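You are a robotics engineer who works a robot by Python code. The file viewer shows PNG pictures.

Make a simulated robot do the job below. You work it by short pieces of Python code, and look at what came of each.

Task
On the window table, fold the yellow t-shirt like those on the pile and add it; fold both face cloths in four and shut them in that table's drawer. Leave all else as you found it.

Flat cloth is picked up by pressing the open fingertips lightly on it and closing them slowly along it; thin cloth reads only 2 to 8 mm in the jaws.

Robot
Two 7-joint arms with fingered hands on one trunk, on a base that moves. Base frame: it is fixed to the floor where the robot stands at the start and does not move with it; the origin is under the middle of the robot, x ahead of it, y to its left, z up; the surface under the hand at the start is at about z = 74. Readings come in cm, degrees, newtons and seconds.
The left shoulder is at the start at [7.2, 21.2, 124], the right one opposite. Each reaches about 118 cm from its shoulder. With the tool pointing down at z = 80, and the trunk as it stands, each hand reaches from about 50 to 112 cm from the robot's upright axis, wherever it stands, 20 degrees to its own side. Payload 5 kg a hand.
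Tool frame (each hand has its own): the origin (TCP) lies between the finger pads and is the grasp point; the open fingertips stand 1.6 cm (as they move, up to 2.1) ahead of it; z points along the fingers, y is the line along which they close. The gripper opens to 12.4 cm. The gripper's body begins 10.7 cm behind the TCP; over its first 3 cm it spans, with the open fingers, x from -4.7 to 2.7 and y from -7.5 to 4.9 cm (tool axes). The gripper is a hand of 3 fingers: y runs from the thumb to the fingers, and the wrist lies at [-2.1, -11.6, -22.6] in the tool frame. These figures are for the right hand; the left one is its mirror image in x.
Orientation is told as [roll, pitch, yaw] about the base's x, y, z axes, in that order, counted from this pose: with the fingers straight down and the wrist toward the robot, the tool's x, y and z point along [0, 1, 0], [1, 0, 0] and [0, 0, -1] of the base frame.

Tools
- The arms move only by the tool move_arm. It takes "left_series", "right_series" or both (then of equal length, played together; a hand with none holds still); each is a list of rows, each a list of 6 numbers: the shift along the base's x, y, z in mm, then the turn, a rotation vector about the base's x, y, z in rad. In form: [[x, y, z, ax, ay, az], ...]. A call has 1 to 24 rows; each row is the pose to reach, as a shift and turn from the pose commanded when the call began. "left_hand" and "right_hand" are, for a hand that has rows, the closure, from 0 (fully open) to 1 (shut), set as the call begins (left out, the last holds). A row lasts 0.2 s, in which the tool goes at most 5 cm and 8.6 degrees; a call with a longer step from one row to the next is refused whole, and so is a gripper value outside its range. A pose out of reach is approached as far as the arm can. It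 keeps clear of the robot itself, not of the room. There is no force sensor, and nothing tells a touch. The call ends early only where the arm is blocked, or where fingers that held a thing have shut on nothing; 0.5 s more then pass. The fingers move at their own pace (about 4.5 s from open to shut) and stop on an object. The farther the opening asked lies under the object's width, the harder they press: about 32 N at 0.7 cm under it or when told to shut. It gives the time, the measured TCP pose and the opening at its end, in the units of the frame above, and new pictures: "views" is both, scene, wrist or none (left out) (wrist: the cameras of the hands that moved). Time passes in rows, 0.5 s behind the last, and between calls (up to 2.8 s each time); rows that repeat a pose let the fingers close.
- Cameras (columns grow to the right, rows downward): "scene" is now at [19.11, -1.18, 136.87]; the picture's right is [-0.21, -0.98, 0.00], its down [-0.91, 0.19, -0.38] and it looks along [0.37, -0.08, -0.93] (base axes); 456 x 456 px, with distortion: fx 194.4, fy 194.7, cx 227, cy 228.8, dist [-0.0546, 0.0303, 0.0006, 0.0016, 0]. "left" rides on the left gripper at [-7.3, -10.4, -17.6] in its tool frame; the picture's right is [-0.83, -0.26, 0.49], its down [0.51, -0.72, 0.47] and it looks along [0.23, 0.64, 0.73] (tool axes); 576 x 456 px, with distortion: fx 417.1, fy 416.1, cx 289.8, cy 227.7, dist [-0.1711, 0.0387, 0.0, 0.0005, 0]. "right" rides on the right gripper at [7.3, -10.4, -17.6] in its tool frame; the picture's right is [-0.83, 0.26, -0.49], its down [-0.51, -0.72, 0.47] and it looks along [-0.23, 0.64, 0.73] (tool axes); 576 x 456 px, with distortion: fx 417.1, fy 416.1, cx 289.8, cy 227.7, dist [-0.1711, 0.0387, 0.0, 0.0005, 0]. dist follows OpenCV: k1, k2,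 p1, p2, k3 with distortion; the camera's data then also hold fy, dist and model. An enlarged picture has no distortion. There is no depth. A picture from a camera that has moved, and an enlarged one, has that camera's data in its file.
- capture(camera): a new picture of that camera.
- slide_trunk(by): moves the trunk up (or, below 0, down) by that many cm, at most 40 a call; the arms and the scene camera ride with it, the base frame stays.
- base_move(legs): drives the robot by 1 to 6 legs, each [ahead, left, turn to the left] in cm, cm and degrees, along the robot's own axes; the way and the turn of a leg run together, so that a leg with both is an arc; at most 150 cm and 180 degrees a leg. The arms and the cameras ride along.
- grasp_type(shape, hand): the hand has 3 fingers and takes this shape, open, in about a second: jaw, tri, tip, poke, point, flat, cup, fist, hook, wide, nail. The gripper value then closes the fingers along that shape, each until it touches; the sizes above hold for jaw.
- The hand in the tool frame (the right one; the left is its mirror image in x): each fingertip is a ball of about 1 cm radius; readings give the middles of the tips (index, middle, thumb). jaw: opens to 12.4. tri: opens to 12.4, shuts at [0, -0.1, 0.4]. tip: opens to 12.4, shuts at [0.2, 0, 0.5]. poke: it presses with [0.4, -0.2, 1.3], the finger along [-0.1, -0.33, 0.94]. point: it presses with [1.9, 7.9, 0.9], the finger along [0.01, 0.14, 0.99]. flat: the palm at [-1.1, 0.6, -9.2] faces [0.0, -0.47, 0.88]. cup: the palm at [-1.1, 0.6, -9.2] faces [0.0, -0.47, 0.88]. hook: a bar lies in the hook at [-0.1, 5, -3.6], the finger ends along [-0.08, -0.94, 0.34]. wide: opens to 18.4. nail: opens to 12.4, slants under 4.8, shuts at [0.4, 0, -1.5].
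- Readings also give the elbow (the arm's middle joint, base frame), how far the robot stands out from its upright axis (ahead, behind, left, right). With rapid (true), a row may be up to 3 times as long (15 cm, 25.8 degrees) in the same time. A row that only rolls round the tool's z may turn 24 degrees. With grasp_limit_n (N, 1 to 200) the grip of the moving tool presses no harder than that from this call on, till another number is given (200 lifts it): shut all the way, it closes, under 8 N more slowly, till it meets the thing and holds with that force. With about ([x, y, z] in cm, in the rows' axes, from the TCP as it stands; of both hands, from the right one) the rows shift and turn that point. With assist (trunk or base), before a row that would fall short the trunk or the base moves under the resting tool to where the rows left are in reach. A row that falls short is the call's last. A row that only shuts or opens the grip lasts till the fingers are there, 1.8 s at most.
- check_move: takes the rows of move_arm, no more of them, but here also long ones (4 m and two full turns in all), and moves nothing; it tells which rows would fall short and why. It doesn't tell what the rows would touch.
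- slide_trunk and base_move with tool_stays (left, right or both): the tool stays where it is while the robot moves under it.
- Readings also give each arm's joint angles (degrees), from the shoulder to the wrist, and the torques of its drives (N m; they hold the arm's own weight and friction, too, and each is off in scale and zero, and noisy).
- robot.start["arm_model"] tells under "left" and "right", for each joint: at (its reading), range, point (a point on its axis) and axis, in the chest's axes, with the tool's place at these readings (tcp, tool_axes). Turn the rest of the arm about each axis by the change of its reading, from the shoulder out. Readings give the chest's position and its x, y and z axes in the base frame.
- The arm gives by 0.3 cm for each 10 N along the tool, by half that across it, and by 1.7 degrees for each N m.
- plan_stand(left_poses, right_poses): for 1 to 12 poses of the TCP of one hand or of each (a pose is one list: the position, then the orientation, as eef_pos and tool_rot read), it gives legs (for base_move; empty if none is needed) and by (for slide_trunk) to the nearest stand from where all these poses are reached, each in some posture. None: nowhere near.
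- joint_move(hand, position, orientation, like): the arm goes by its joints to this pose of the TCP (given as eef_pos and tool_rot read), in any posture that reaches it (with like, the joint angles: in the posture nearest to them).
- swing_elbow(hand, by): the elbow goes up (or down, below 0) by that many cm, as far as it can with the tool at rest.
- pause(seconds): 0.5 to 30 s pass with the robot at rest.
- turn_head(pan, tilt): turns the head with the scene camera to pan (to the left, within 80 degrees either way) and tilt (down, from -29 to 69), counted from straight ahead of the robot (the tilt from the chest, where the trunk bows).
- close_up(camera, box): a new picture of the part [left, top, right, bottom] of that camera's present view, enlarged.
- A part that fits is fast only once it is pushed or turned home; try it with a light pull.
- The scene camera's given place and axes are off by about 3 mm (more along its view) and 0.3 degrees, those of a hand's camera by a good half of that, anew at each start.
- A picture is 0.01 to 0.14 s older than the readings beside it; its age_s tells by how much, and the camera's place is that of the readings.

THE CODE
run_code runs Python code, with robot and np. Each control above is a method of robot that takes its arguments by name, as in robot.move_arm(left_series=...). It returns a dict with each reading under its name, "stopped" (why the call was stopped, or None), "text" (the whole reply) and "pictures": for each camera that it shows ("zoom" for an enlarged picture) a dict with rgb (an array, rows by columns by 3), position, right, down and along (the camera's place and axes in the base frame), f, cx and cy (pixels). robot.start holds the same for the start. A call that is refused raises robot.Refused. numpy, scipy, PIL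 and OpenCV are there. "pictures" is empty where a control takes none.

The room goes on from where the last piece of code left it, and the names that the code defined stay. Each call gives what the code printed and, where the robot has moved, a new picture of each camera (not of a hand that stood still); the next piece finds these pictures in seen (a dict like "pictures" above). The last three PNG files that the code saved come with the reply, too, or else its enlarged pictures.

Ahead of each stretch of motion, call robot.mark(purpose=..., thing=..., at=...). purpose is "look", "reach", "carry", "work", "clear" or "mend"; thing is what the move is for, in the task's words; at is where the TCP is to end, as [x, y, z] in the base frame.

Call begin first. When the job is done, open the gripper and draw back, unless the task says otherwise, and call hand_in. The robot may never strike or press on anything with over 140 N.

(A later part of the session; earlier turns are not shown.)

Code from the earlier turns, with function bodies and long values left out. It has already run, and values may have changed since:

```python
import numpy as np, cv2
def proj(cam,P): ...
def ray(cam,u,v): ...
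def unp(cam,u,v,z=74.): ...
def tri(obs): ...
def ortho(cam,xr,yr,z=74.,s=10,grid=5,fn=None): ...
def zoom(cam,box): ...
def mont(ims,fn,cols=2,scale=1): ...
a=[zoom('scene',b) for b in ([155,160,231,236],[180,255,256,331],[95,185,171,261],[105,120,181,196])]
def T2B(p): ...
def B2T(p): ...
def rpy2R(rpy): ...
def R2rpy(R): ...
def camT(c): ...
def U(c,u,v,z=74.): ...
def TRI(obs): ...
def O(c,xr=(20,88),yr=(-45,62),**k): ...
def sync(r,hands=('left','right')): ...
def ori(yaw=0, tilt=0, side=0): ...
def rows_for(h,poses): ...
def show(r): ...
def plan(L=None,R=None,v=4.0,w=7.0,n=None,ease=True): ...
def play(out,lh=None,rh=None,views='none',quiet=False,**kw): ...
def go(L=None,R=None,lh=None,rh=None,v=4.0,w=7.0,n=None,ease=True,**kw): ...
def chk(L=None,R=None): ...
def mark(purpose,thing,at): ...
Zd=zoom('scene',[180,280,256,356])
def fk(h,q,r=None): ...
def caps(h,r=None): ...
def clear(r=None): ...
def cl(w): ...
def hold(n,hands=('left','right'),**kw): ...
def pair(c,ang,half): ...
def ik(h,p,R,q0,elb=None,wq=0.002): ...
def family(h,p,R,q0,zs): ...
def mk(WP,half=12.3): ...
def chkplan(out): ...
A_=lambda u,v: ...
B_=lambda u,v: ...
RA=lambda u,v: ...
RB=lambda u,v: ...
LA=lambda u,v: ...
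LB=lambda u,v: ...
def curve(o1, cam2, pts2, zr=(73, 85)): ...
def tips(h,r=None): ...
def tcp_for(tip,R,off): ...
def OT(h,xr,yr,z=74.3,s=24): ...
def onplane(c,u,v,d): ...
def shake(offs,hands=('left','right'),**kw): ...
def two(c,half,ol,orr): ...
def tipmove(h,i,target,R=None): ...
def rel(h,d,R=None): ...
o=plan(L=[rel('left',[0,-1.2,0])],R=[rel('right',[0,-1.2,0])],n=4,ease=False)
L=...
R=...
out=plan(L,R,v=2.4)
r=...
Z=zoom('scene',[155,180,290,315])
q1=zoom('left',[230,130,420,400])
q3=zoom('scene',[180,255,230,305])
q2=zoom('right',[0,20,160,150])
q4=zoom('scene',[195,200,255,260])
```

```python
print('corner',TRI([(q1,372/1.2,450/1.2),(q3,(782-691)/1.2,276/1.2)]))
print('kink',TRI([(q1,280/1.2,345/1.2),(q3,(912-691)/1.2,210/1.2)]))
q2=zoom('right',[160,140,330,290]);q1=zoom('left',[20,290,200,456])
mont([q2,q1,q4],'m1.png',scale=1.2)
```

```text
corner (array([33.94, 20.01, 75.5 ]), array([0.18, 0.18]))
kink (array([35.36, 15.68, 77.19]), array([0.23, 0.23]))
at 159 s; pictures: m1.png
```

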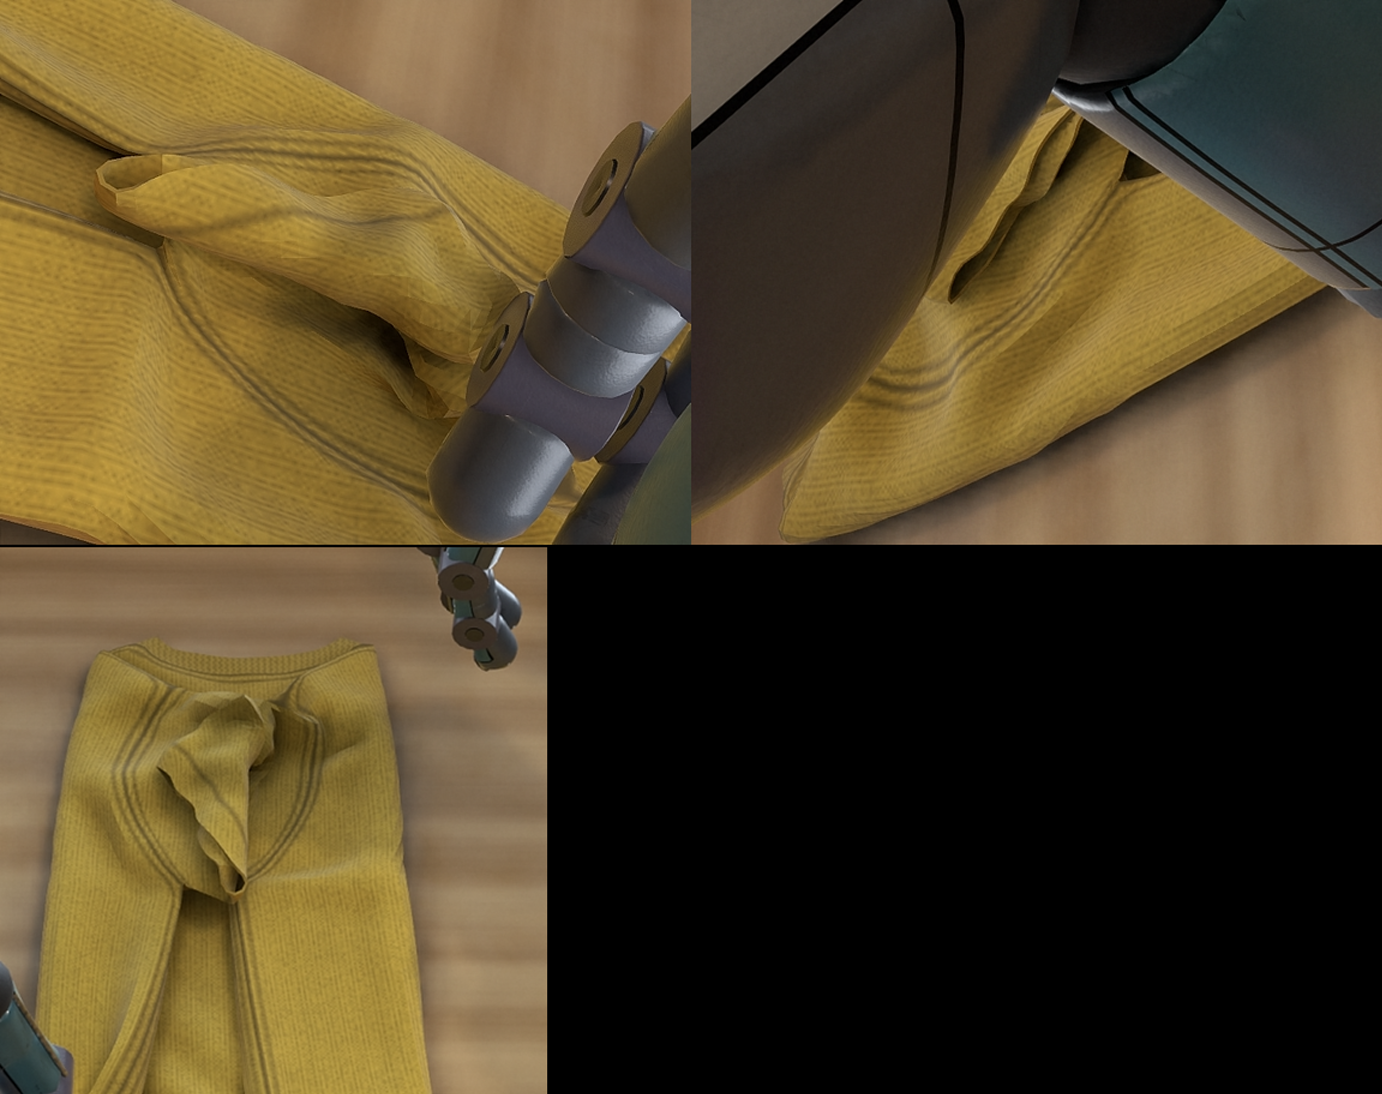

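```python
print('underarm',TRI([(q2,100/1.2,190/1.2),(q4,236/1.2,(900-547)/1.2)]))
print('cuff top',TRI([(q2,445/1.2,200/1.2),(q4,157/1.2,(767-547)/1.2),(q1,(950-691)/1.2,302/1.2)]))
print('R pit',TRI([(q2,163/1.2,247/1.2),(q4,250/1.2,(878-547)/1.2)]))
print('L pit',TRI([(q1,(1124-691)/1.2,180/1.2),(q4,183/1.2,(886-547)/1.2)]))
print('L shoulder corner',TRI([(q1,(785-691)/1.2,538/1.2),(q4,98/1.2,(652-547)/1.2)]))
```

```text
underarm (array([51.57,  8.5 , 77.45]), array([0.11, 0.11]))
cuff top (array([59.69, 12.57, 77.49]), array([0.46, 0.14, 0.58]))
R pit (array([53.34,  7.96, 76.99]), array([0.02, 0.02]))
L pit (array([53.1 , 10.99, 76.17]), array([0.37, 0.37]))
L shoulder corner (array([69.81, 16.09, 75.3 ]), array([0.4, 0.4]))
at 159 s; pictures: none, as the robot has not moved
```

```python
print('handle',TRI([(a[1],596-456,222),(Zd,597-456,250)]),TRI([(a[1],786-456,240),(Zd,784-456,250)]))
mark('work','yellow t-shirt',[33,14.8,76])
r=go(L=[([33,24.6,79],None),([33,24.4,75.7],None)],v=2.5,quiet=True)
r=go(L=[([33,21.3,75.9],None),([32.8,19,77.5],None),([32.8,16,77.7],None),([32.8,14.8,76.8],None),([32.8,14.6,75.8],None)],v=1.3,views='both')
Z=zoom('scene',[180,255,256,305])
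```

```text
handle (array([21.98, 14.14, 68.55]), array([0.19, 0.19])) (array([22.58,  3.2 , 66.57]), array([0.13, 0.13]))
left pos [32.87 14.59 75.99] err [ 0.07 -0.01  0.19] rpy [  0.2   0.  -90.1] w 2.18 elb [ 8. 62. 98.] q [63.0, 49.5, -57.9, 117.2, 77.3, -62.5, -38.0]
right pos [57.99 -4.97 86.99] err [-0.01  0.03 -0.01] rpy [-0.1 -5.1 80.2] w 2.69 elb [ 20. -39.  98.] q [75.3, 33.2, -41.7, 85.8, 83.6, -76.5, -47.1]
at 164 s; pictures: scene, left, 221_zoom.png
```

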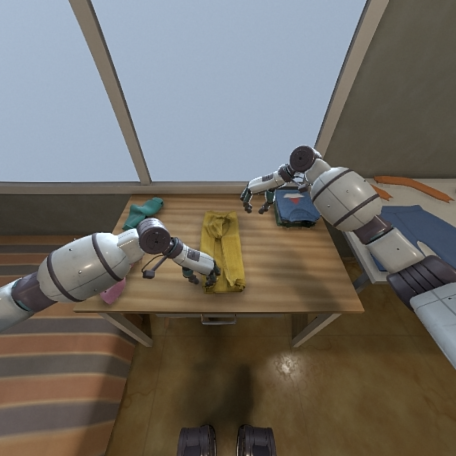

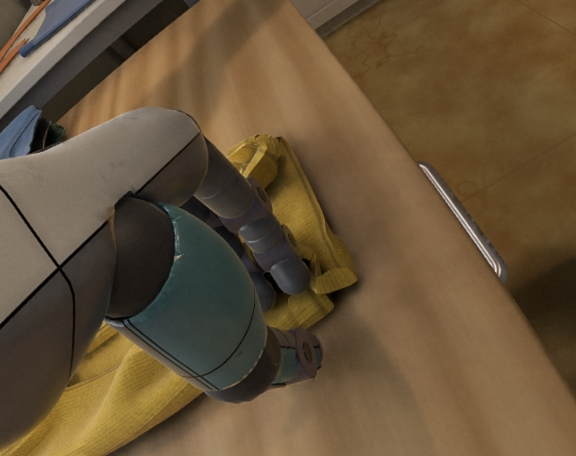

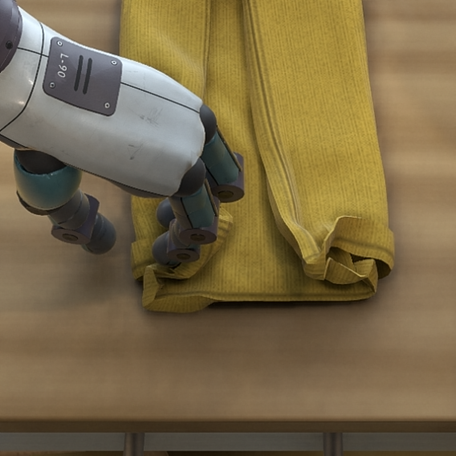

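```python
mark('reach','yellow t-shirt',[68,14.6,75.6])
OL,OR=ori(-20,0,-10),ori(20,0,10)
r=go(L=[([33.5,15,80],None),([52,18,85],ori(-50,0,-5)),([67.8,15.2,80],OL)],R=[([60,-3,87],ori(70)),([64,0,85],ori(45,0,5)),([68.3,2.7,80],OR)],lh=cl(2.3),rh=cl(2.3),views='both');print(clear(),tips('left'),tips('right'))
Z=zoom('scene',[155,150,290,315])
mont([OT('left',(58,78),(-2,22),s=24,z=75),OT('right',(58,78),(-2,22),s=24,z=75),Z,O(Z,z=75,xr=(26,74),yr=(-20,36),s=10)],'o1.png')
```

```text
left pos [67.82 15.2  80.04] err [0.02 0.   0.04] rpy [-10.1   0.2 -19.9] w 2.15 elb [22. 48. 98.] q [77.1, 29.4, -51.1, 79.8, 51.3, -59.8, 19.7]
right pos [68.38  2.74 79.94] err [ 0.08  0.04 -0.06] rpy [ 9.8  0.1 20. ] w 2.31 elb [ 22. -30.  95.] q [74.4, 21.2, -44.7, 77.9, 43.1, -64.2, 19.0]
[(4.8, 'cam', 'cam'), (5.6, 'fing', 'fing')] [[69.53 13.67 79.68]
 [70.25 15.96 79.26]
 [65.72 15.91 79.6 ]] [[70.    4.25 79.57]
 [70.85  2.28 79.17]
 [66.33  2.   79.63]]
at 167 s; pictures: scene, right, left, o1.png
```

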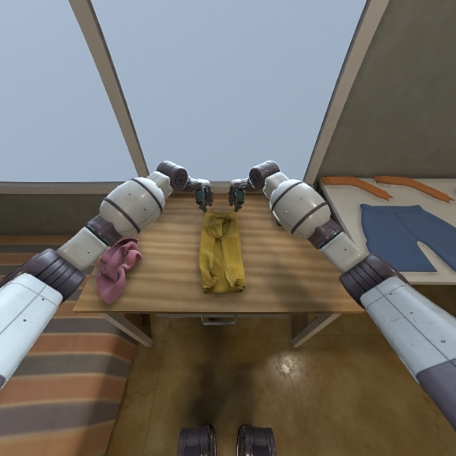

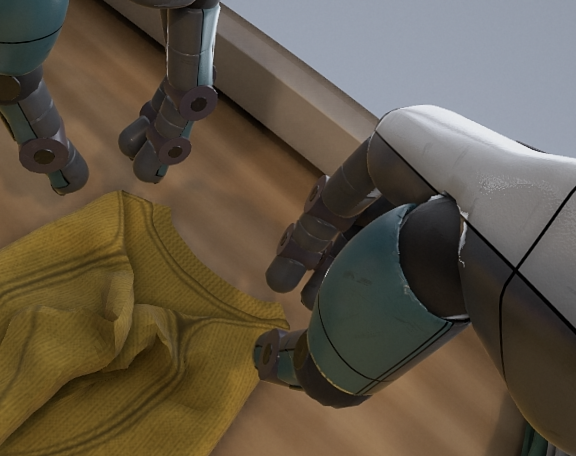

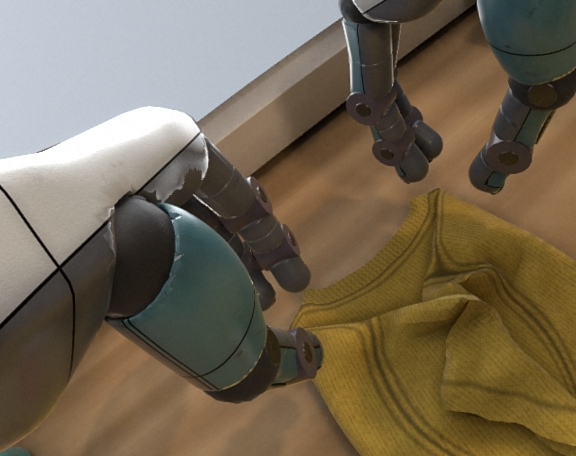

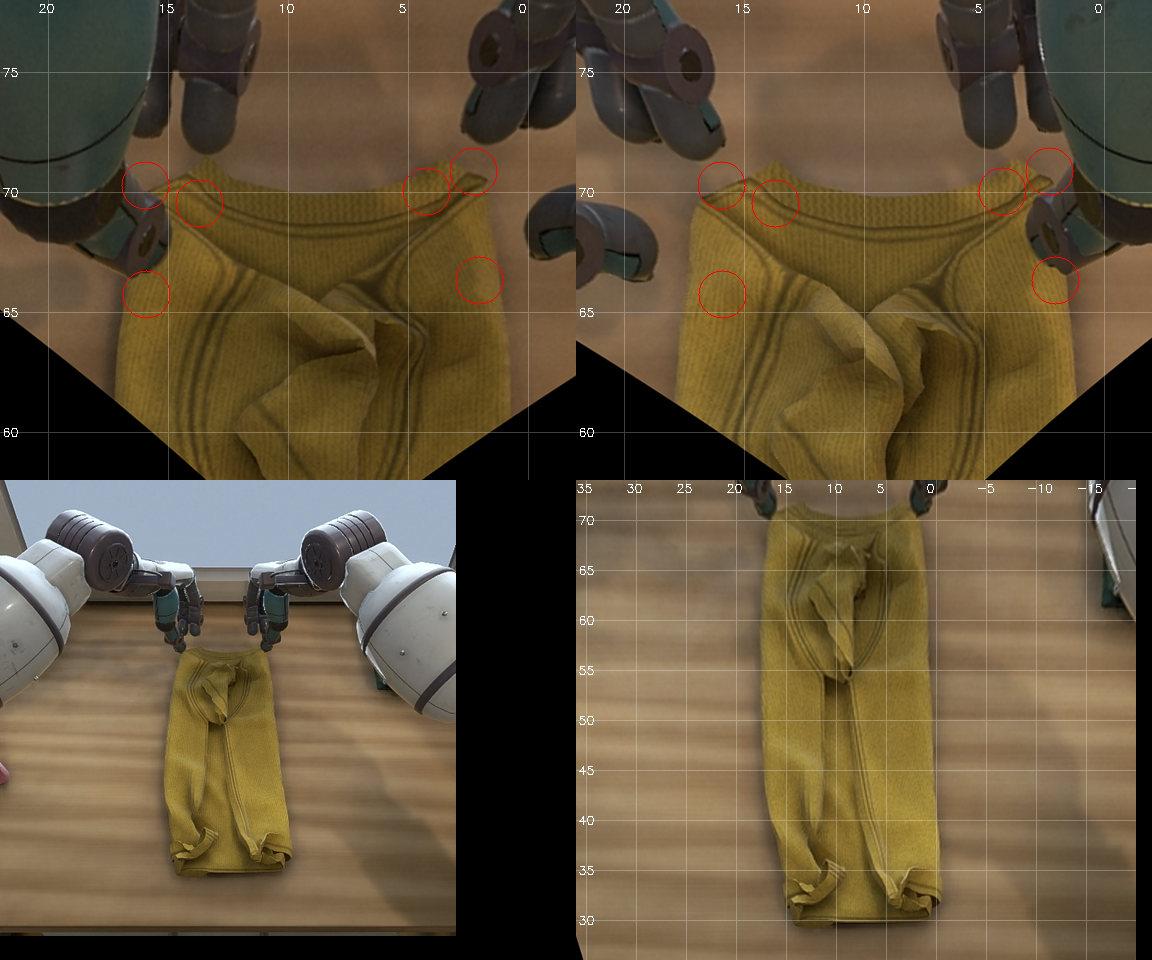

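```python
OL,OR=ori(-24,0,-5),ori(24,0,5)
r=go(L=[([67.8,14.8,78],OL),([67.8,14.7,75.5],OL)],R=[([68.2,3.1,78],OR),([68.2,3.2,75.55],OR)],v=1.5);print(clear(),tips('left'),tips('right'))
o=plan(L=[rel('left',[-1.0,0.45,0])],R=[rel('right',[-1.0,-0.45,0])],n=4,ease=False)
for h in o: o[h]+= [o[h][-1]]*3
r=play(o,lh=1,rh=1);print(r['left_fingertips'],r['right_fingertips'])
mark('work','yellow t-shirt',[33,14.5,80])
r=go(L=[([66.6,15.1,79],None),([64.5,15,85.5],ori(-24,8,-5))],R=[([66.8,2.75,79],None),([64.6,2.7,85.5],ori(24,8,5))],v=2,views='both');print(clear(),r['left_fingertips'],r['right_fingertips'])
Z=zoom('scene',[165,160,280,305])
```

```text
left pos [67.81 14.66 75.64] err [ 0.01 -0.04  0.14] rpy [ -4.9   0.2 -24. ] w 2.18 elb [22. 47. 97.] q [76.2, 27.7, -53.7, 77.0, 48.2, -57.0, 14.9]
right pos [68.26  3.23 75.78] err [0.06 0.03 0.23] rpy [ 5.  -0.1 24. ] w 2.34 elb [ 22. -29.  94.] q [73.6, 20.0, -47.3, 75.1, 40.7, -61.0, 14.3]
[(2.4, 'cam', 'cam'), (4.4, 'fing', 'fing')] [[69.42 13.04 75.2 ]
 [70.32 15.3  75.  ]
 [65.79 15.55 75.2 ]] [[69.79  4.82 75.34]
 [70.78  2.88 75.12]
 [66.28  2.33 75.46]]
left pos [66.72 15.14 75.65] err [-0.08 -0.01  0.15] rpy [ -4.9   0.2 -24.1] w 0.0 elb [21. 48. 97.] q [75.3, 28.9, -53.4, 79.2, 48.0, -57.4, 15.7]
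right pos [67.21  2.85 75.8 ] err [0.01 0.1  0.25] rpy [ 5.  -0.1 24. ] w 0.0 elb [ 21. -30.  94.] q [72.6, 21.1, -47.1, 77.4, 40.5, -61.6, 15.1]
[[-0.91, 0.44, 0.56], [1.42, 0.29, 0.54], [-0.1, -1.0, 0.41]] [[0.89, 0.36, 0.47], [-1.72, -0.02, 0.28], [-0.14, -1.04, 0.43]]
left pos [64.51 14.96 85.48] err [ 0.01 -0.04 -0.02] rpy [ -4.9  -7.9 -24. ] w 0.0 elb [19. 52. 98.] q [75.0, 34.7, -50.1, 93.9, 45.2, -58.8, 22.5]
right pos [64.64  2.71 85.43] err [ 0.04  0.01 -0.07] rpy [ 4.9 -7.9 23.8] w 0.0 elb [ 20. -34.  94.] q [71.7, 26.3, -44.4, 92.9, 38.1, -64.2, 21.5]
[(5.1, 'cam', 'cam'), (5.2, 'fing', 'fing')] [[-0.89, 0.26, 0.53], [1.42, 0.24, 0.43], [0.02, -1.1, 0.38]] [[0.89, 0.36, 0.47], [-1.39, 0.11, 0.46], [-0.03, -0.97, 0.37]]
at 173 s; pictures: scene, right, left, 231_zoom.png
```

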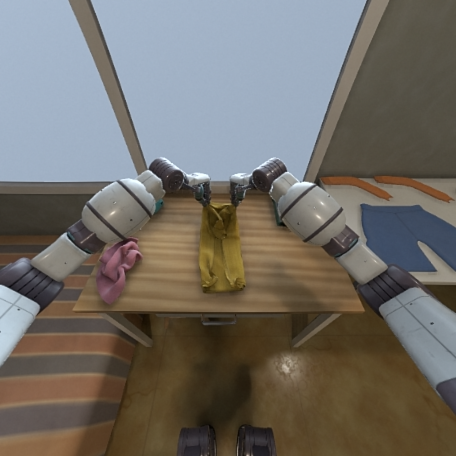

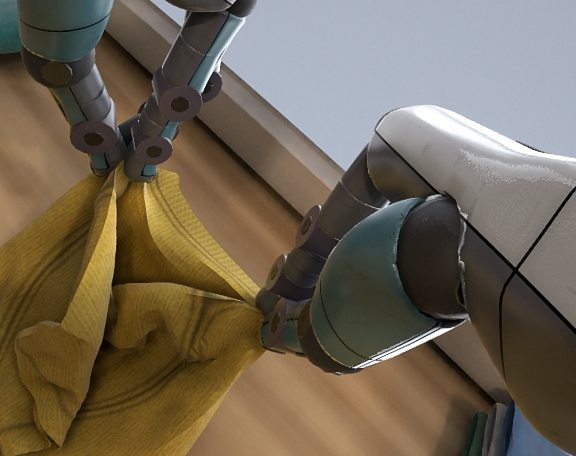

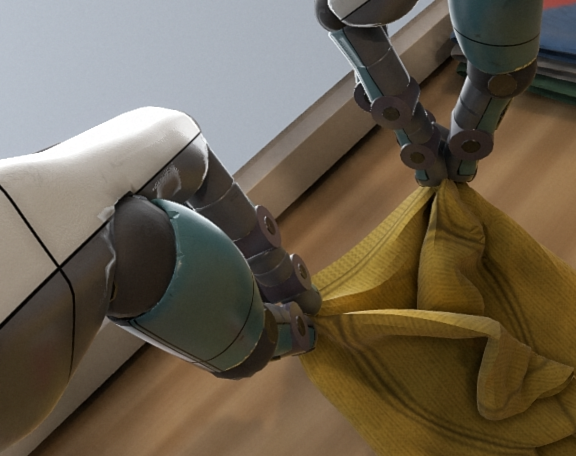

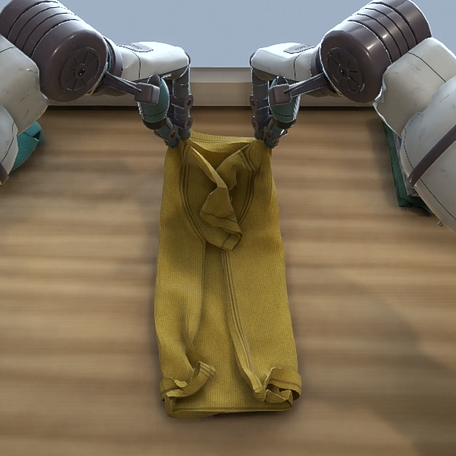

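```python
W=[((58,8.8,92),20,22),((50,8.6,94),33,20),((42,8.3,92),46,19),((36.3,8.1,86.7),56,18),((33.3,8.0,82),62,18)]
L=[(np.array(c)+[0,6.25,0],ori(-y,t,-3)) for c,t,y in W];R=[(np.array(c)-[0,6.25,0],ori(y,t,3)) for c,t,y in W]
out=plan(L,R,v=2.8);chkplan(out)
r=play(out,views='both');print(clear())
Z=zoom('scene',[175,210,275,310]);O(Z,z=77,xr=(22,60),yr=(-10,28),s=16,fn='o1.png');
```

```text
16 every row is in reach
left pos [33.3  14.31 81.96] err [-0.    0.06 -0.04] rpy [ -3.  -61.9 -17.7] w 0.0 elb [-32.  37.  81.] q [-1.9, 12.2, -10.3, 126.9, -52.0, 5.5, 59.5]
right pos [33.33  1.77 81.97] err [ 0.03  0.02 -0.03] rpy [  3.  -62.   18.2] w 0.0 elb [-32. -23.  81.] q [-0.8, 10.1, -14.5, 126.3, -48.3, 3.6, 52.0]
[(5.6, 'fing', 'fing'), (6.2, 'cam', 'cam')]
at 177 s; pictures: scene, right, left, o1.png
```

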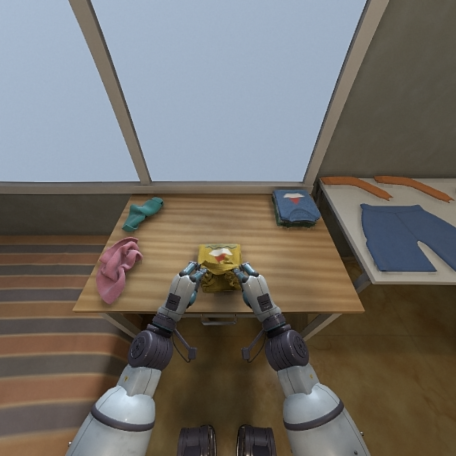

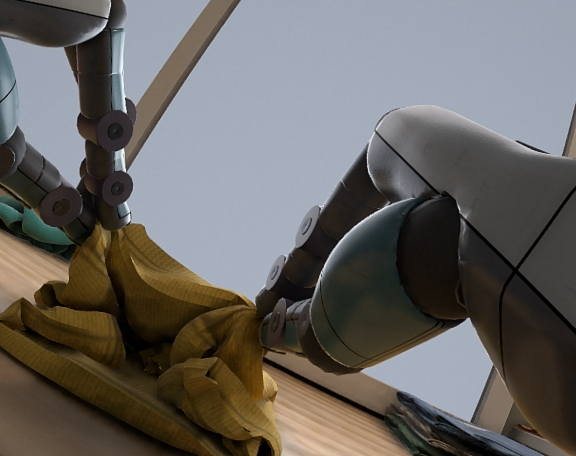

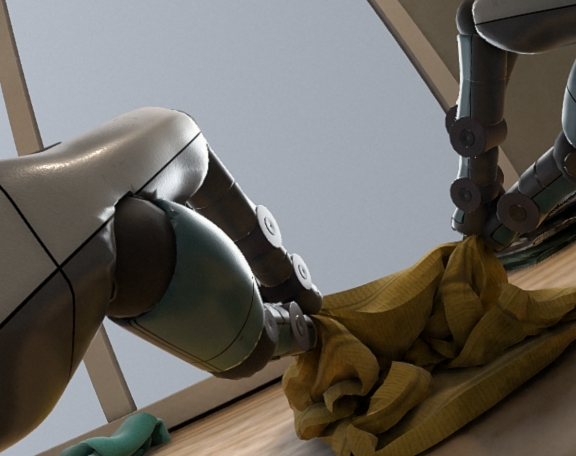

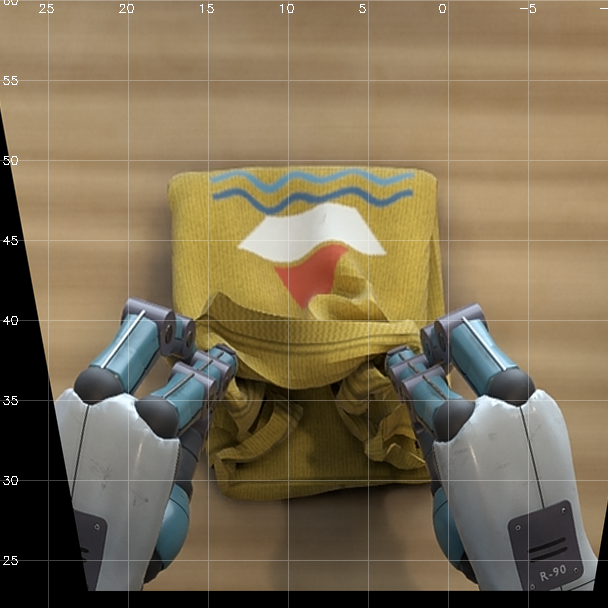

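```python
q3=zoom('scene',[190,238,250,298]);q1=zoom('right',[0,200,300,456]);q2=zoom('left',[270,200,576,456])
mont([q3,q1,q2],'m1.png',scale=1.2)
```

```text
at 180 s; pictures: m1.png
```

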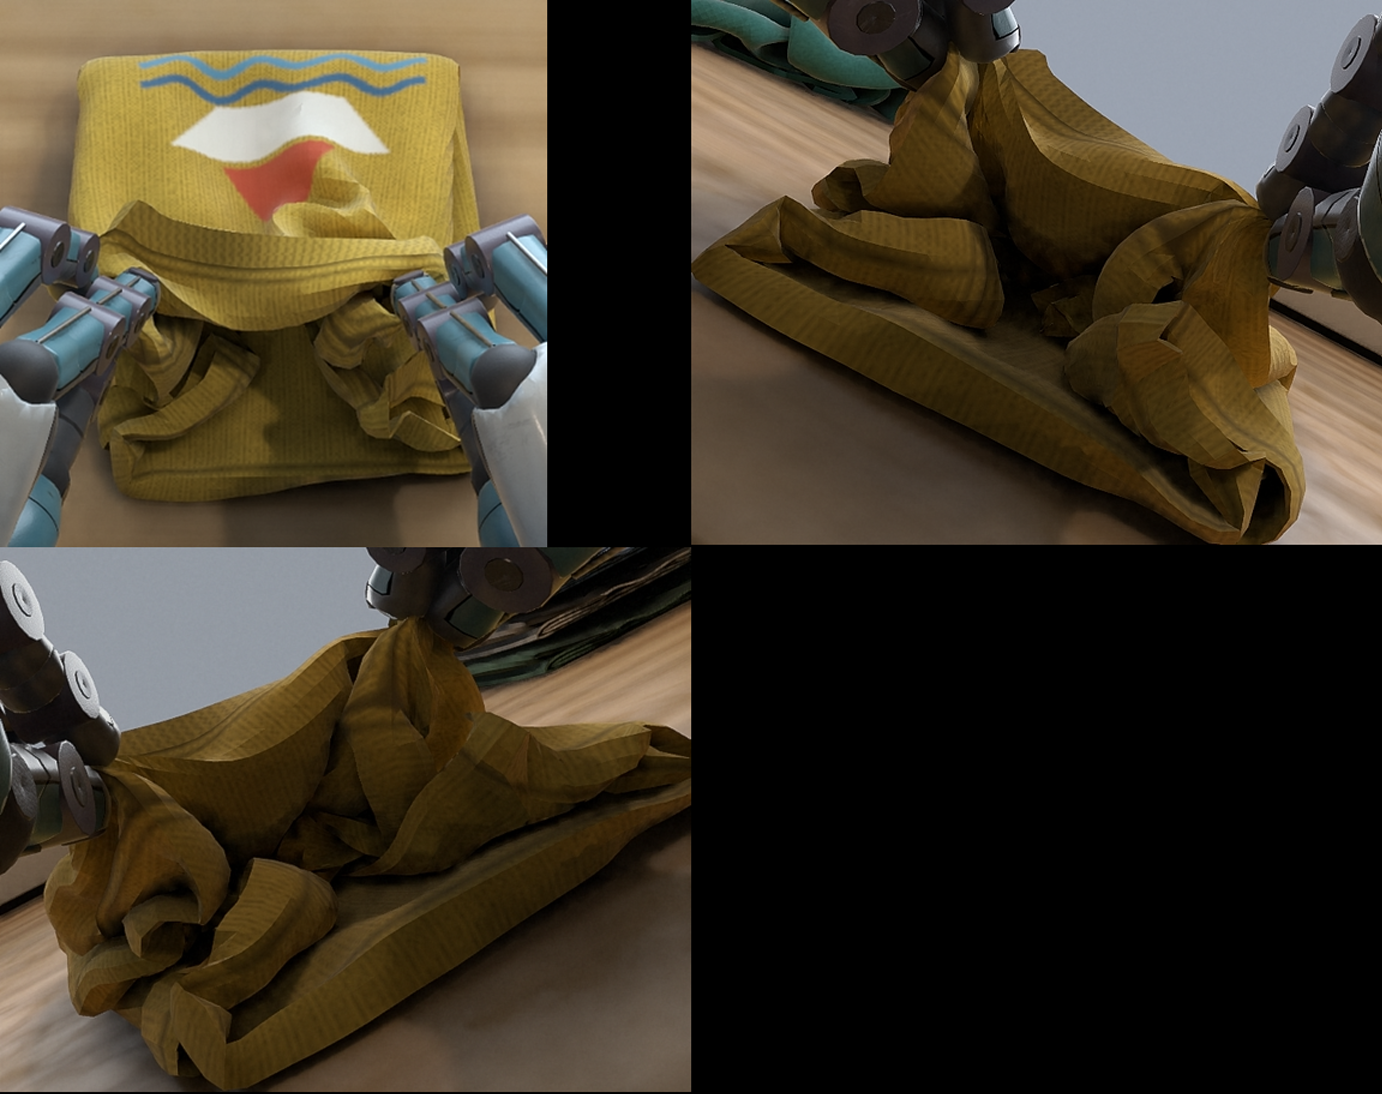

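```python
W=[((31.8,7.9,81.3),72,17),((30.3,7.8,80.2),82,16)]
L=[(np.array(c)+[0,6.4,0],ori(-y,t,-3)) for c,t,y in W];R=[(np.array(c)-[0,6.4,0],ori(y,t,3)) for c,t,y in W]
out=plan(L,R,v=1.2,w=4);chkplan(out)
r=play(out,views='both');print(clear())
q3=zoom('scene',[185,238,255,308])
mont([q3,O(q3,z=77,xr=(24,54),yr=(-7,23),s=15.2)],'m1.png',scale=1.4)
```

```text
8 every row is in reach
left pos [30.3 14.2 80.2] err [ 0. -0.  0.] rpy [ -4.3 -81.8 -14.9] w 0.0 elb [-33.  37.  82.] q [-2.5, 12.9, -14.0, 113.9, 2.8, 36.8, 2.1]
right pos [30.31  1.45 80.19] err [ 0.01  0.05 -0.01] rpy [  4.1 -81.7  14.7] w 0.0 elb [-32. -24.  81.] q [-1.2, 12.5, -18.6, 113.4, 7.0, 36.1, -5.3]
[(4.0, 'cam', 'cam'), (5.7, 'fing', 'fing')]
at 189 s; pictures: scene, right, left, m1.png
```

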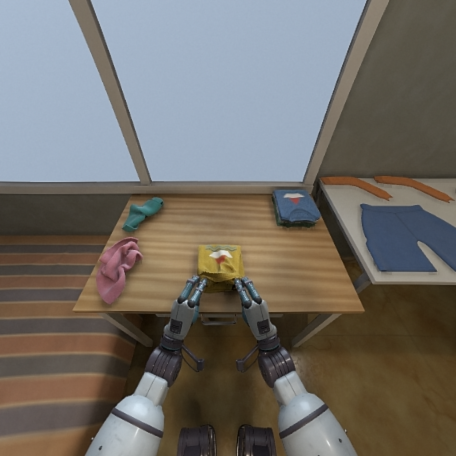

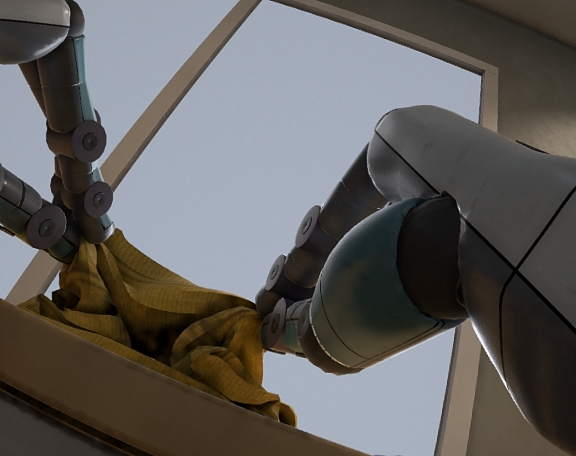

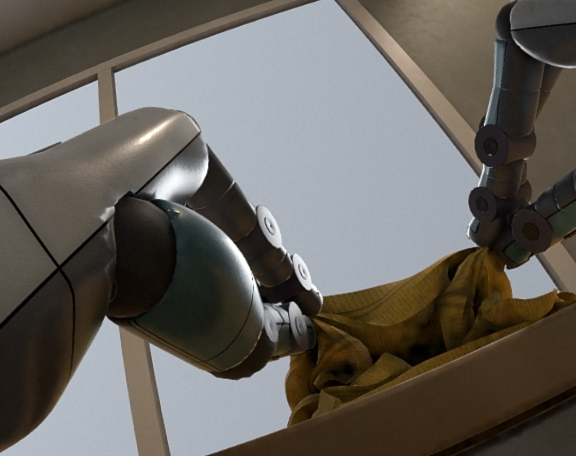

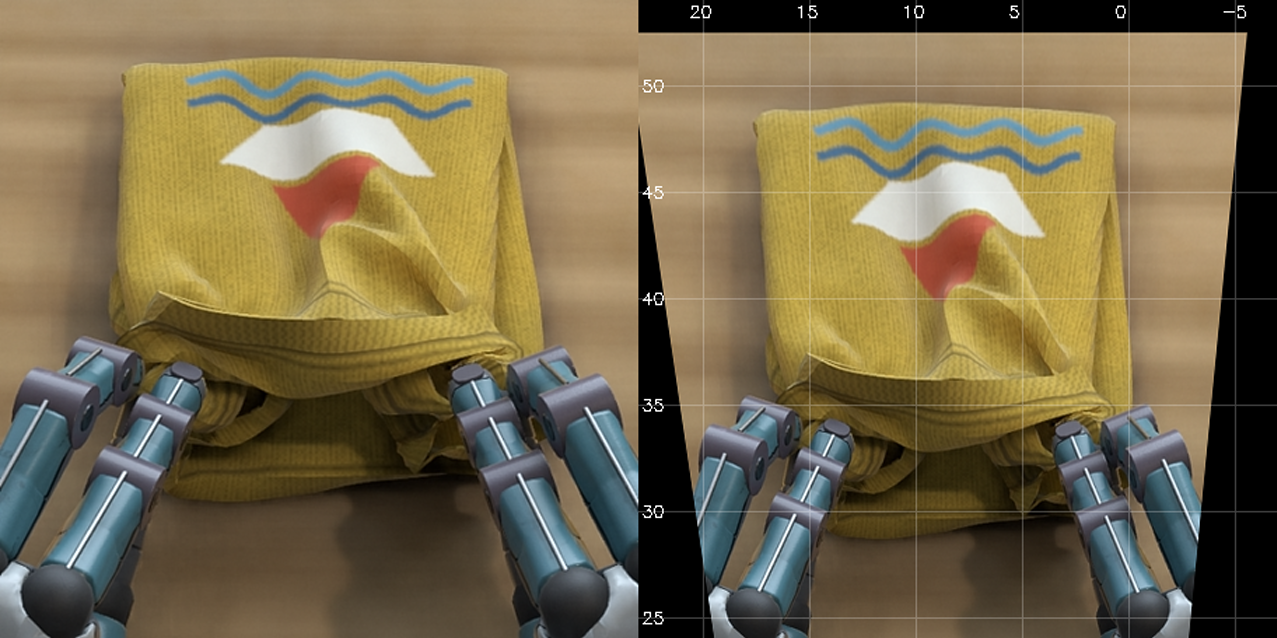

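```python
mark('clear','yellow t-shirt',[30,15,87])
r=hold(4,lh=cl(2.2),rh=cl(2.2),quiet=True)
W=[((27.5,7.8,80.5),78,16,6.6),((28,7.8,86),55,20,7.5),((33,7.8,88),28,30,9.5)]
L=[(np.array(c)+[0,s,0],ori(-y,t,0)) for c,t,y,s in W];R=[(np.array(c)-[0,s,0],ori(y,t,0)) for c,t,y,s in W]
out=plan(L,R,v=3);chkplan(out)
r=play(out,views='both');print(clear())
q3=zoom('scene',[185,238,255,308]);q1=zoom('right',[0,130,330,420]);q2=zoom('left',[246,130,576,420])
mont([q3,O(q3,z=77,xr=(24,54),yr=(-7,23),s=15.2),q1,q2],'m1.png',scale=1.2)
```

```text
11 left hand would fall short: row 8, 9, 10 (row 8: joint 4 at its end (1 is at the shoulder); short by 0.6 cm and 3.0 degrees; another posture of the arm reaches the last pose; with assist the robot looks for a place from which the rows are in reach)
right hand would fall short: row 8, 9, 10 (row 8: joint 4 at its end (1 is at the shoulder); short by 0.4 cm and 2.0 degrees; another posture of the arm reaches the last pose; with assist the robot looks for a place from which the rows are in reach)
!! time_s: 192.4
left_eef_pos: [33.11, 5.23, 87.16]
left_tool_rot: [0.9, -43.3, -44.5]
left_gripper_width: 2.31
left_shape: jaw
left_fingertips: [[-0.89, 2.03, 0.55], [1.51, 2.08, 0.5], [0.02, -2.21, 0.37]]
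left_joint angles: [-0.1, 24.7, -10.6, 143.9, 10.5, -30.3, 5.9]
left_joint torques: [4.11, 6.58, 4.75, 15.58, 0.24, 1.98, 0.08]
left_elbow: [-12.29, 53.8, 83.5]
left hand out of reach, approached as far as the arm can: row 8 (row 8: joint 4 at its end (1 is at the shoulder); short by 0.6 cm and 3.0 degrees)
right_eef_pos: [27.74, -10.46, 87.17]
right_tool_rot: [-0.9, -42.6, 5.7]
right_gripper_width: 2.3
right_shape: jaw
right_fingertips: [[0.85, 2.08, 0.58], [-1.5, 2.08, 0.4], [-0.07, -2.28, 0.42]]
right_joint angles: [1.1, 16.2, -12.6, 143.8, 12.9, -34.8, -3.9]
right_joint torques: [1.13, 3.9, 2.15, 15.98, 0.12, 1.94, 0.15]
right_elbow: [-37.4, -16.12, 80.99]
right hand out of reach, approached as far as the arm can: row 8 (row 8: joint 4 at its end (1 is at the shoulder); short by 0.4 cm and 2.0 degrees)
left joints allow a turn about the tool's z of: [240.0, 0.0]
right joints allow a turn about the tool's z of: [0.0, -290.0]
trunk travel left (down, up): [-43.4, 12.9]
robot x, y, heading: [-16.41, 12.32, -19.6]
stands out: [54.0, 26.0, 49.0, 42.0]
chest position: [-11.76, 10.57, 124.91]
chest axes: [[0.8391, -0.298, -0.4551], [0.3347, 0.9423, 0.0001], [0.4288, -0.1525, 0.8904]]
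head pan, tilt: [0.0, 48.0]
left pos [29.44 16.03 87.16] err [-3.56 -1.27 -0.84] rpy [  0.9 -43.3 -24.9] w 2.31 elb [-30.  47.  84.] q [-0.1, 24.7, -10.6, 143.9, 10.5, -30.3, 5.9]
right pos [29.64 -0.55 87.17] err [-3.36  1.15 -0.83] rpy [ -0.9 -42.6  25.3] w 2.3 elb [-30. -28.  81.] q [1.1, 16.2, -12.6, 143.8, 12.9, -34.8, -3.9]
Traceback (most recent call last):
  File "code69", line 7, in <module>
    r=play(out,views='both');print(clear())
  File "code6", line 68, in play
    print('!!',r['text']); show(r); sync(r,list(out)); raise RuntimeError('move fell short')
                                                       ^^^^^^^^^^^^^^^^^^^^^^^^^^^^^^^^^^^^^
RuntimeError: move fell short
at 192 s; pictures: scene, right, left
```

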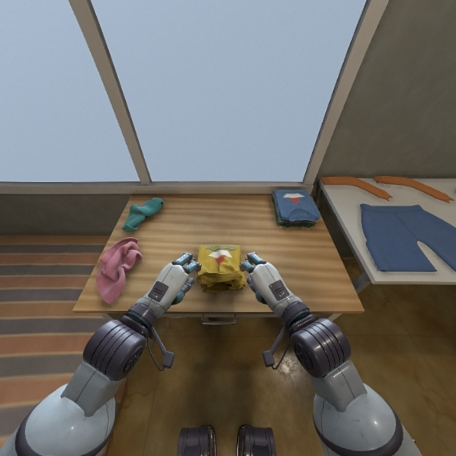

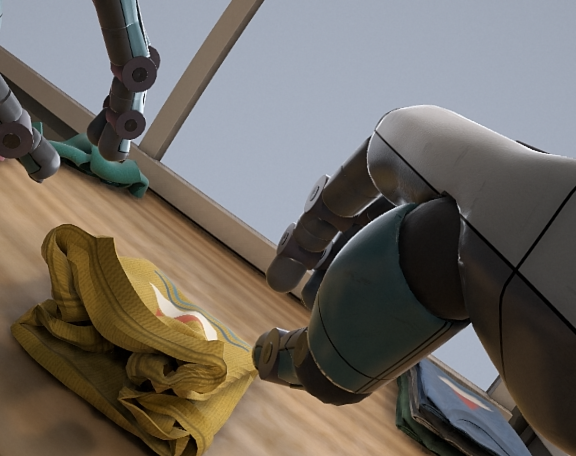

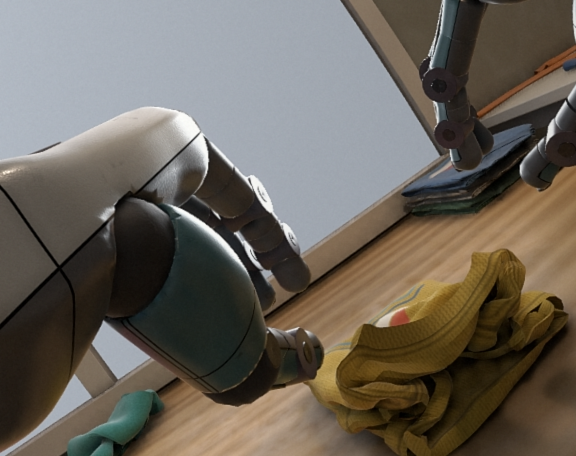

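```python
def safe(out):
    N=len(next(iter(out.values())));st=int(np.ceil(N/24));idx=list(range(N-1,-1,-st))[::-1]
    r=robot.check_move(**{h+'_series':rows_for(h,[ps[i] for i in idx]) for h,ps in out.items()})
    if 'every row is in reach' not in r['text']:
        print(N,r['text']); raise RuntimeError('not run')
    return out
def go(L=None,R=None,lh=None,rh=None,v=4.0,w=7.0,n=None,ease=True,**kw):
    return play(safe(plan(L,R,v,w,n,ease)),lh,rh,**kw)
q3=zoom('scene',[185,238,255,308]);q1=zoom('right',[0,200,300,456]);q2=zoom('left',[276,220,576,456])
mont([q3,O(q3,z=77,xr=(24,54),yr=(-7,23),s=15.2),q1,q2],'m1.png',scale=1.2)
```

```text
at 192 s; pictures: m1.png
```

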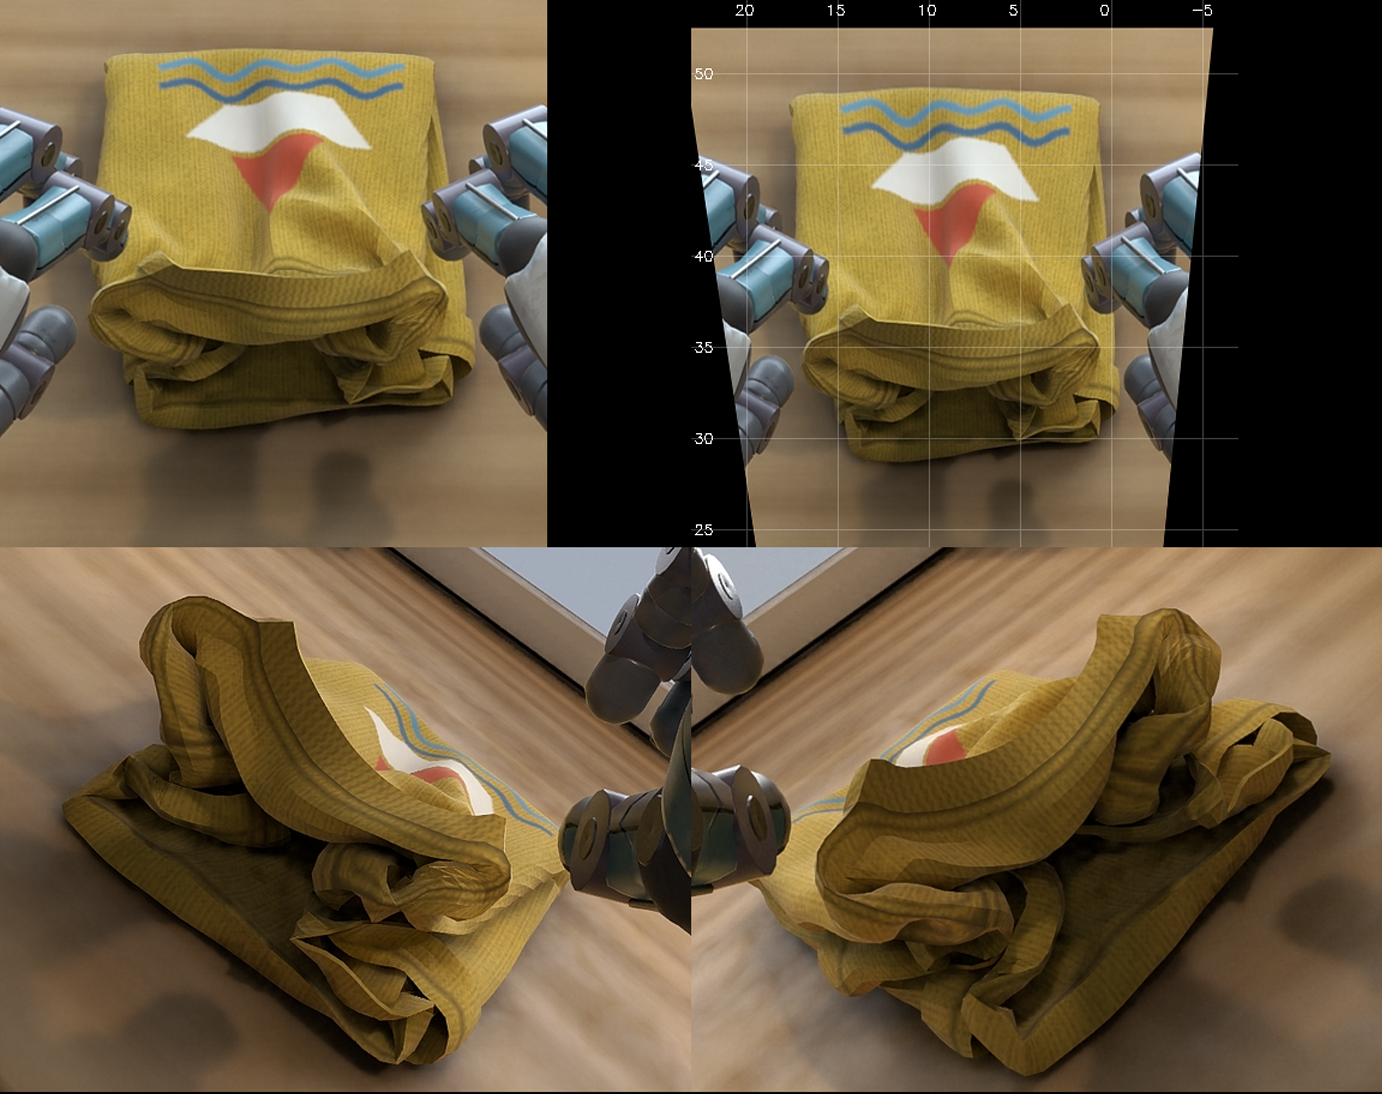

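```python
S=lambda u,v:(q3,u/1.2,v/1.2);Rr=lambda u,v:(q1,u/1.2,(v-547)/1.2);Ll=lambda u,v:(q2,(u-691)/1.2,(v-547)/1.2)
print('L tip',TRI([S(165,252),Rr(293,622),Ll(868,759)]))
print('R tip',TRI([S(410,251),Rr(506,816),Ll(1100,615)]))
print('boat L',TRI([S(186,135),Rr(367,707)]))
print('sail R',TRI([S(324,138),Ll(960,730)]))
print('wave L',TRI([S(160,67),Rr(375,684)]),'wave R',TRI([S(403,66),Ll(992,682)]))
print('hem L',TRI([S(150,427),Rr(66,812),Ll(1028,1075)]))
print('hem R',TRI([S(452,403),Rr(402,1062),Ll(1332,757)]))
print('L corner',TRI([S(92,318),Rr(145,640),Ll(820,870)]))
```

```text
L tip (array([33.48, 12.66, 82.95]), array([0.41, 0.17, 0.47]))
R tip (array([34.51,  2.42, 81.56]), array([0.18, 0.09, 0.26]))
boat L (array([43.37, 13.  , 77.7 ]), array([0.06, 0.06]))
sail R (array([43.23,  6.1 , 77.4 ]), array([0.21, 0.21]))
wave L (array([47.66, 14.88, 77.26]), array([0.22, 0.22])) wave R (array([48.3 ,  1.8 , 76.26]), array([0.47, 0.47]))
hem L (array([29.89, 14.11, 74.27]), array([0.1 , 0.08, 0.1 ]))
hem R (array([30.74,  0.33, 74.83]), array([0.21, 0.14, 0.24]))
L corner (array([31.56, 15.81, 80.94]), array([0.34, 0.97, 0.79]))
at 192 s; pictures: none, as the robot has not moved
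```

```python
mark('work','yellow t-shirt',[30.5,13.6,78.5])
r=robot.base_move(legs=[[-16,-9,0]],tool_stays='both'); sync(r); print(r['robot x, y, heading'],r['stopped']); show(r)
def both(W,**kw):
    L=[(np.array(c,float)+[0,s,0],ori(-y,t,-sd)) for c,s,y,t,sd in W];R=[(np.array(c,float)-[0,s,0],ori(y,t,sd)) for c,s,y,t,sd in W]
    return go(L,R,**kw)
r=both([((36,7.9,87),6.5,28,15,4),((38.5,7.9,84),5.8,28,5,5),((37.6,7.9,80.8),5.6,28,0,5)],lh=cl(0.6),rh=cl(0.6),v=2.5,quiet=True);print(clear())
r=both([((34.3,7.9,81.2),5.6,28,0,5),((31.8,7.9,80.3),5.6,28,0,5),((30.8,7.9,78.3),5.6,28,0,5)],v=1.1,views='both');print(clear())
q3=zoom('scene',[165,190,245,270])
```

```text
[-34.92, 8.66, -19.9] None
left pos [29.6  16.03 87.1 ] err [0. 0. 0.] rpy [  0.9 -43.3 -24.8] w 2.31 elb [-30.  47.  85.] q [19.8, 37.2, -9.3, 126.5, 26.3, -27.1, 9.5]
right pos [29.71 -0.5  87.15] err [0. 0. 0.] rpy [ -0.7 -42.6  25.2] w 2.3 elb [-28. -26.  76.] q [23.8, 4.0, -19.1, 125.7, 8.5, -41.8, -5.2]
[(3.9, 'cam', 'cam'), (4.1, 'fing', 'fing')]
left pos [30.78 13.45 78.34] err [-0.02 -0.05  0.04] rpy [ -5.1   0.1 -28.2] w 0.47 elb [-12.  48.  90.] q [48.4, 40.7, -30.4, 113.5, 44.5, -69.6, 13.3]
right pos [30.74  2.25 78.35] err [-0.06 -0.05  0.05] rpy [ 5.2 -0.1 28.1] w 0.48 elb [ -7. -34.  82.] q [50.4, 14.2, -35.6, 109.7, 22.3, -81.7, 17.1]
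[(4.0, 'cam', 'cam'), (4.3, 'fing', 'fing')]
at 202 s; pictures: scene, right, left, 256_zoom.png
```

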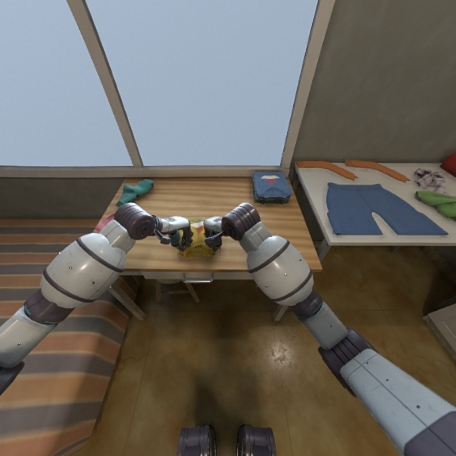

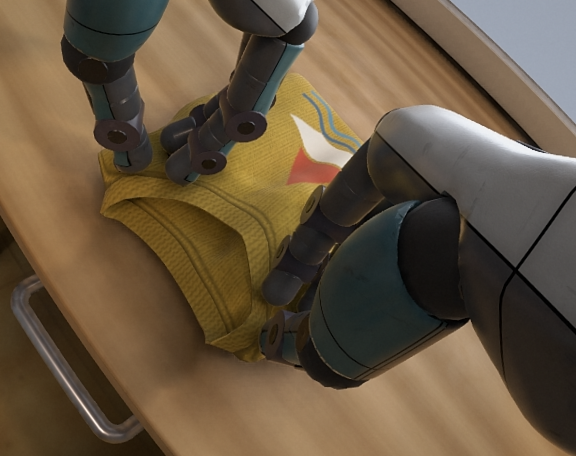

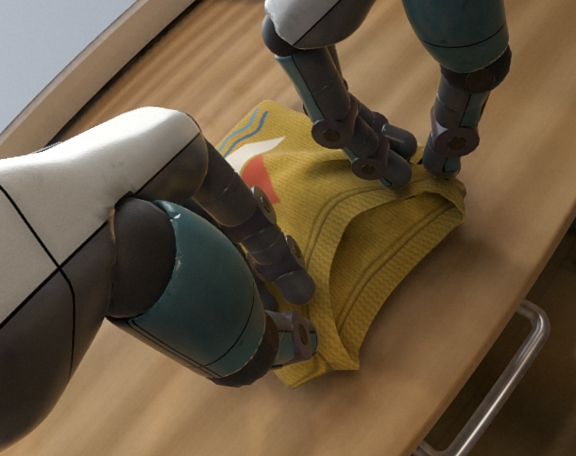

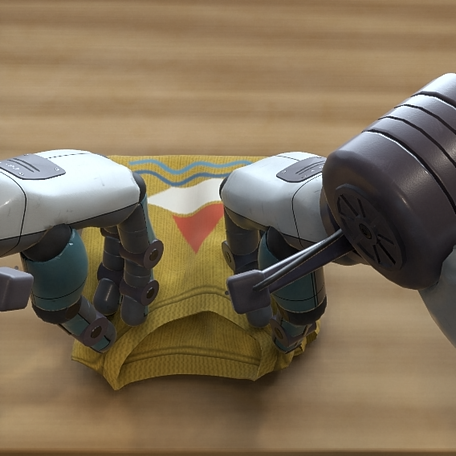

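```python
q1=zoom('right',[40,50,380,400]);q2=zoom('left',[200,70,540,420])
mont([O(q3,z=77,xr=(20,52),yr=(-8,24),s=15),O(seen['right'],z=77,xr=(20,52),yr=(-8,24),s=15),O(seen['left'],z=77,xr=(20,52),yr=(-8,24),s=15)],'m1.png',cols=3)
print(TRI([(seen['right'],206,343),(seen['left'],463,221),(q3,256,379)]),TRI([(seen['right'],101,213),(seen['left'],359,370),(q3,114,390)]))
print(TRI([(seen['right'],286,186),(q3,194,254)]))
# handle
print(TRI([(seen['right'],20,300),(seen['left'],450,456)]),TRI([(seen['right'],112,436),(seen['left'],540,315)]))
```

```text
(array([26.94,  3.79, 76.96]), array([0.25, 0.16, 0.38])) (array([26.86, 13.27, 76.03]), array([0.13, 0.08, 0.15]))
(array([38.63,  9.07, 76.42]), array([0.21, 0.21]))
(array([21.69, 13.89, 68.59]), array([0.08, 0.08])) (array([21.89,  3.49, 68.56]), array([0.31, 0.31]))
at 205 s; pictures: m1.png
```

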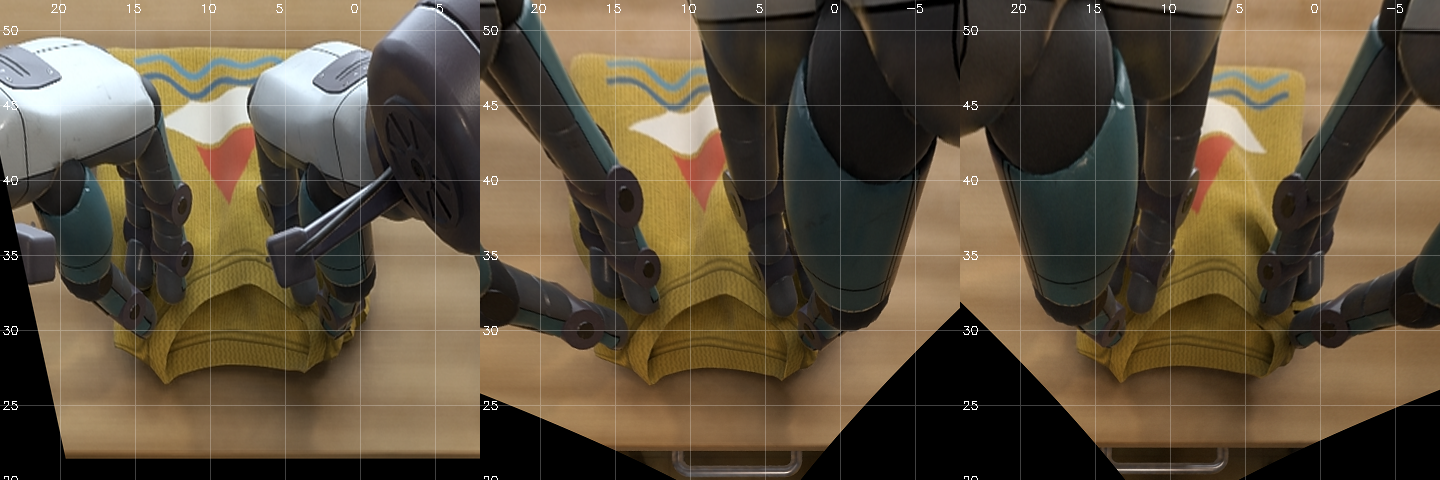

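```python
r=both([((32,7.9,80),5.8,28,0,5),((36.8,8,79.8),6.0,28,0,5),((37,8,76.1),6.0,28,0,5)],v=2,views='wrist');print(r['left_joint torques'],r['right_joint torques'])
```

```text
left pos [36.93 13.92 76.52] err [-0.07 -0.08  0.42] rpy [ -5.1   0.  -28.2] w 0.48 elb [-9. 45. 90.] q [53.4, 36.9, -31.9, 102.9, 46.0, -67.2, 7.7]
right pos [36.93  1.95 76.32] err [-0.07 -0.05  0.22] rpy [ 5.3 -0.2 28.1] w 0.54 elb [ -4. -32.  84.] q [54.4, 12.4, -34.6, 99.2, 24.4, -76.5, 13.0]
[30.36, 11.91, 11.85, 8.55, 0.26, 0.08, 0.09] [30.3, -0.47, 7.53, 12.72, -0.26, 0.7, -0.01]
at 211 s; pictures: scene, right, left
```

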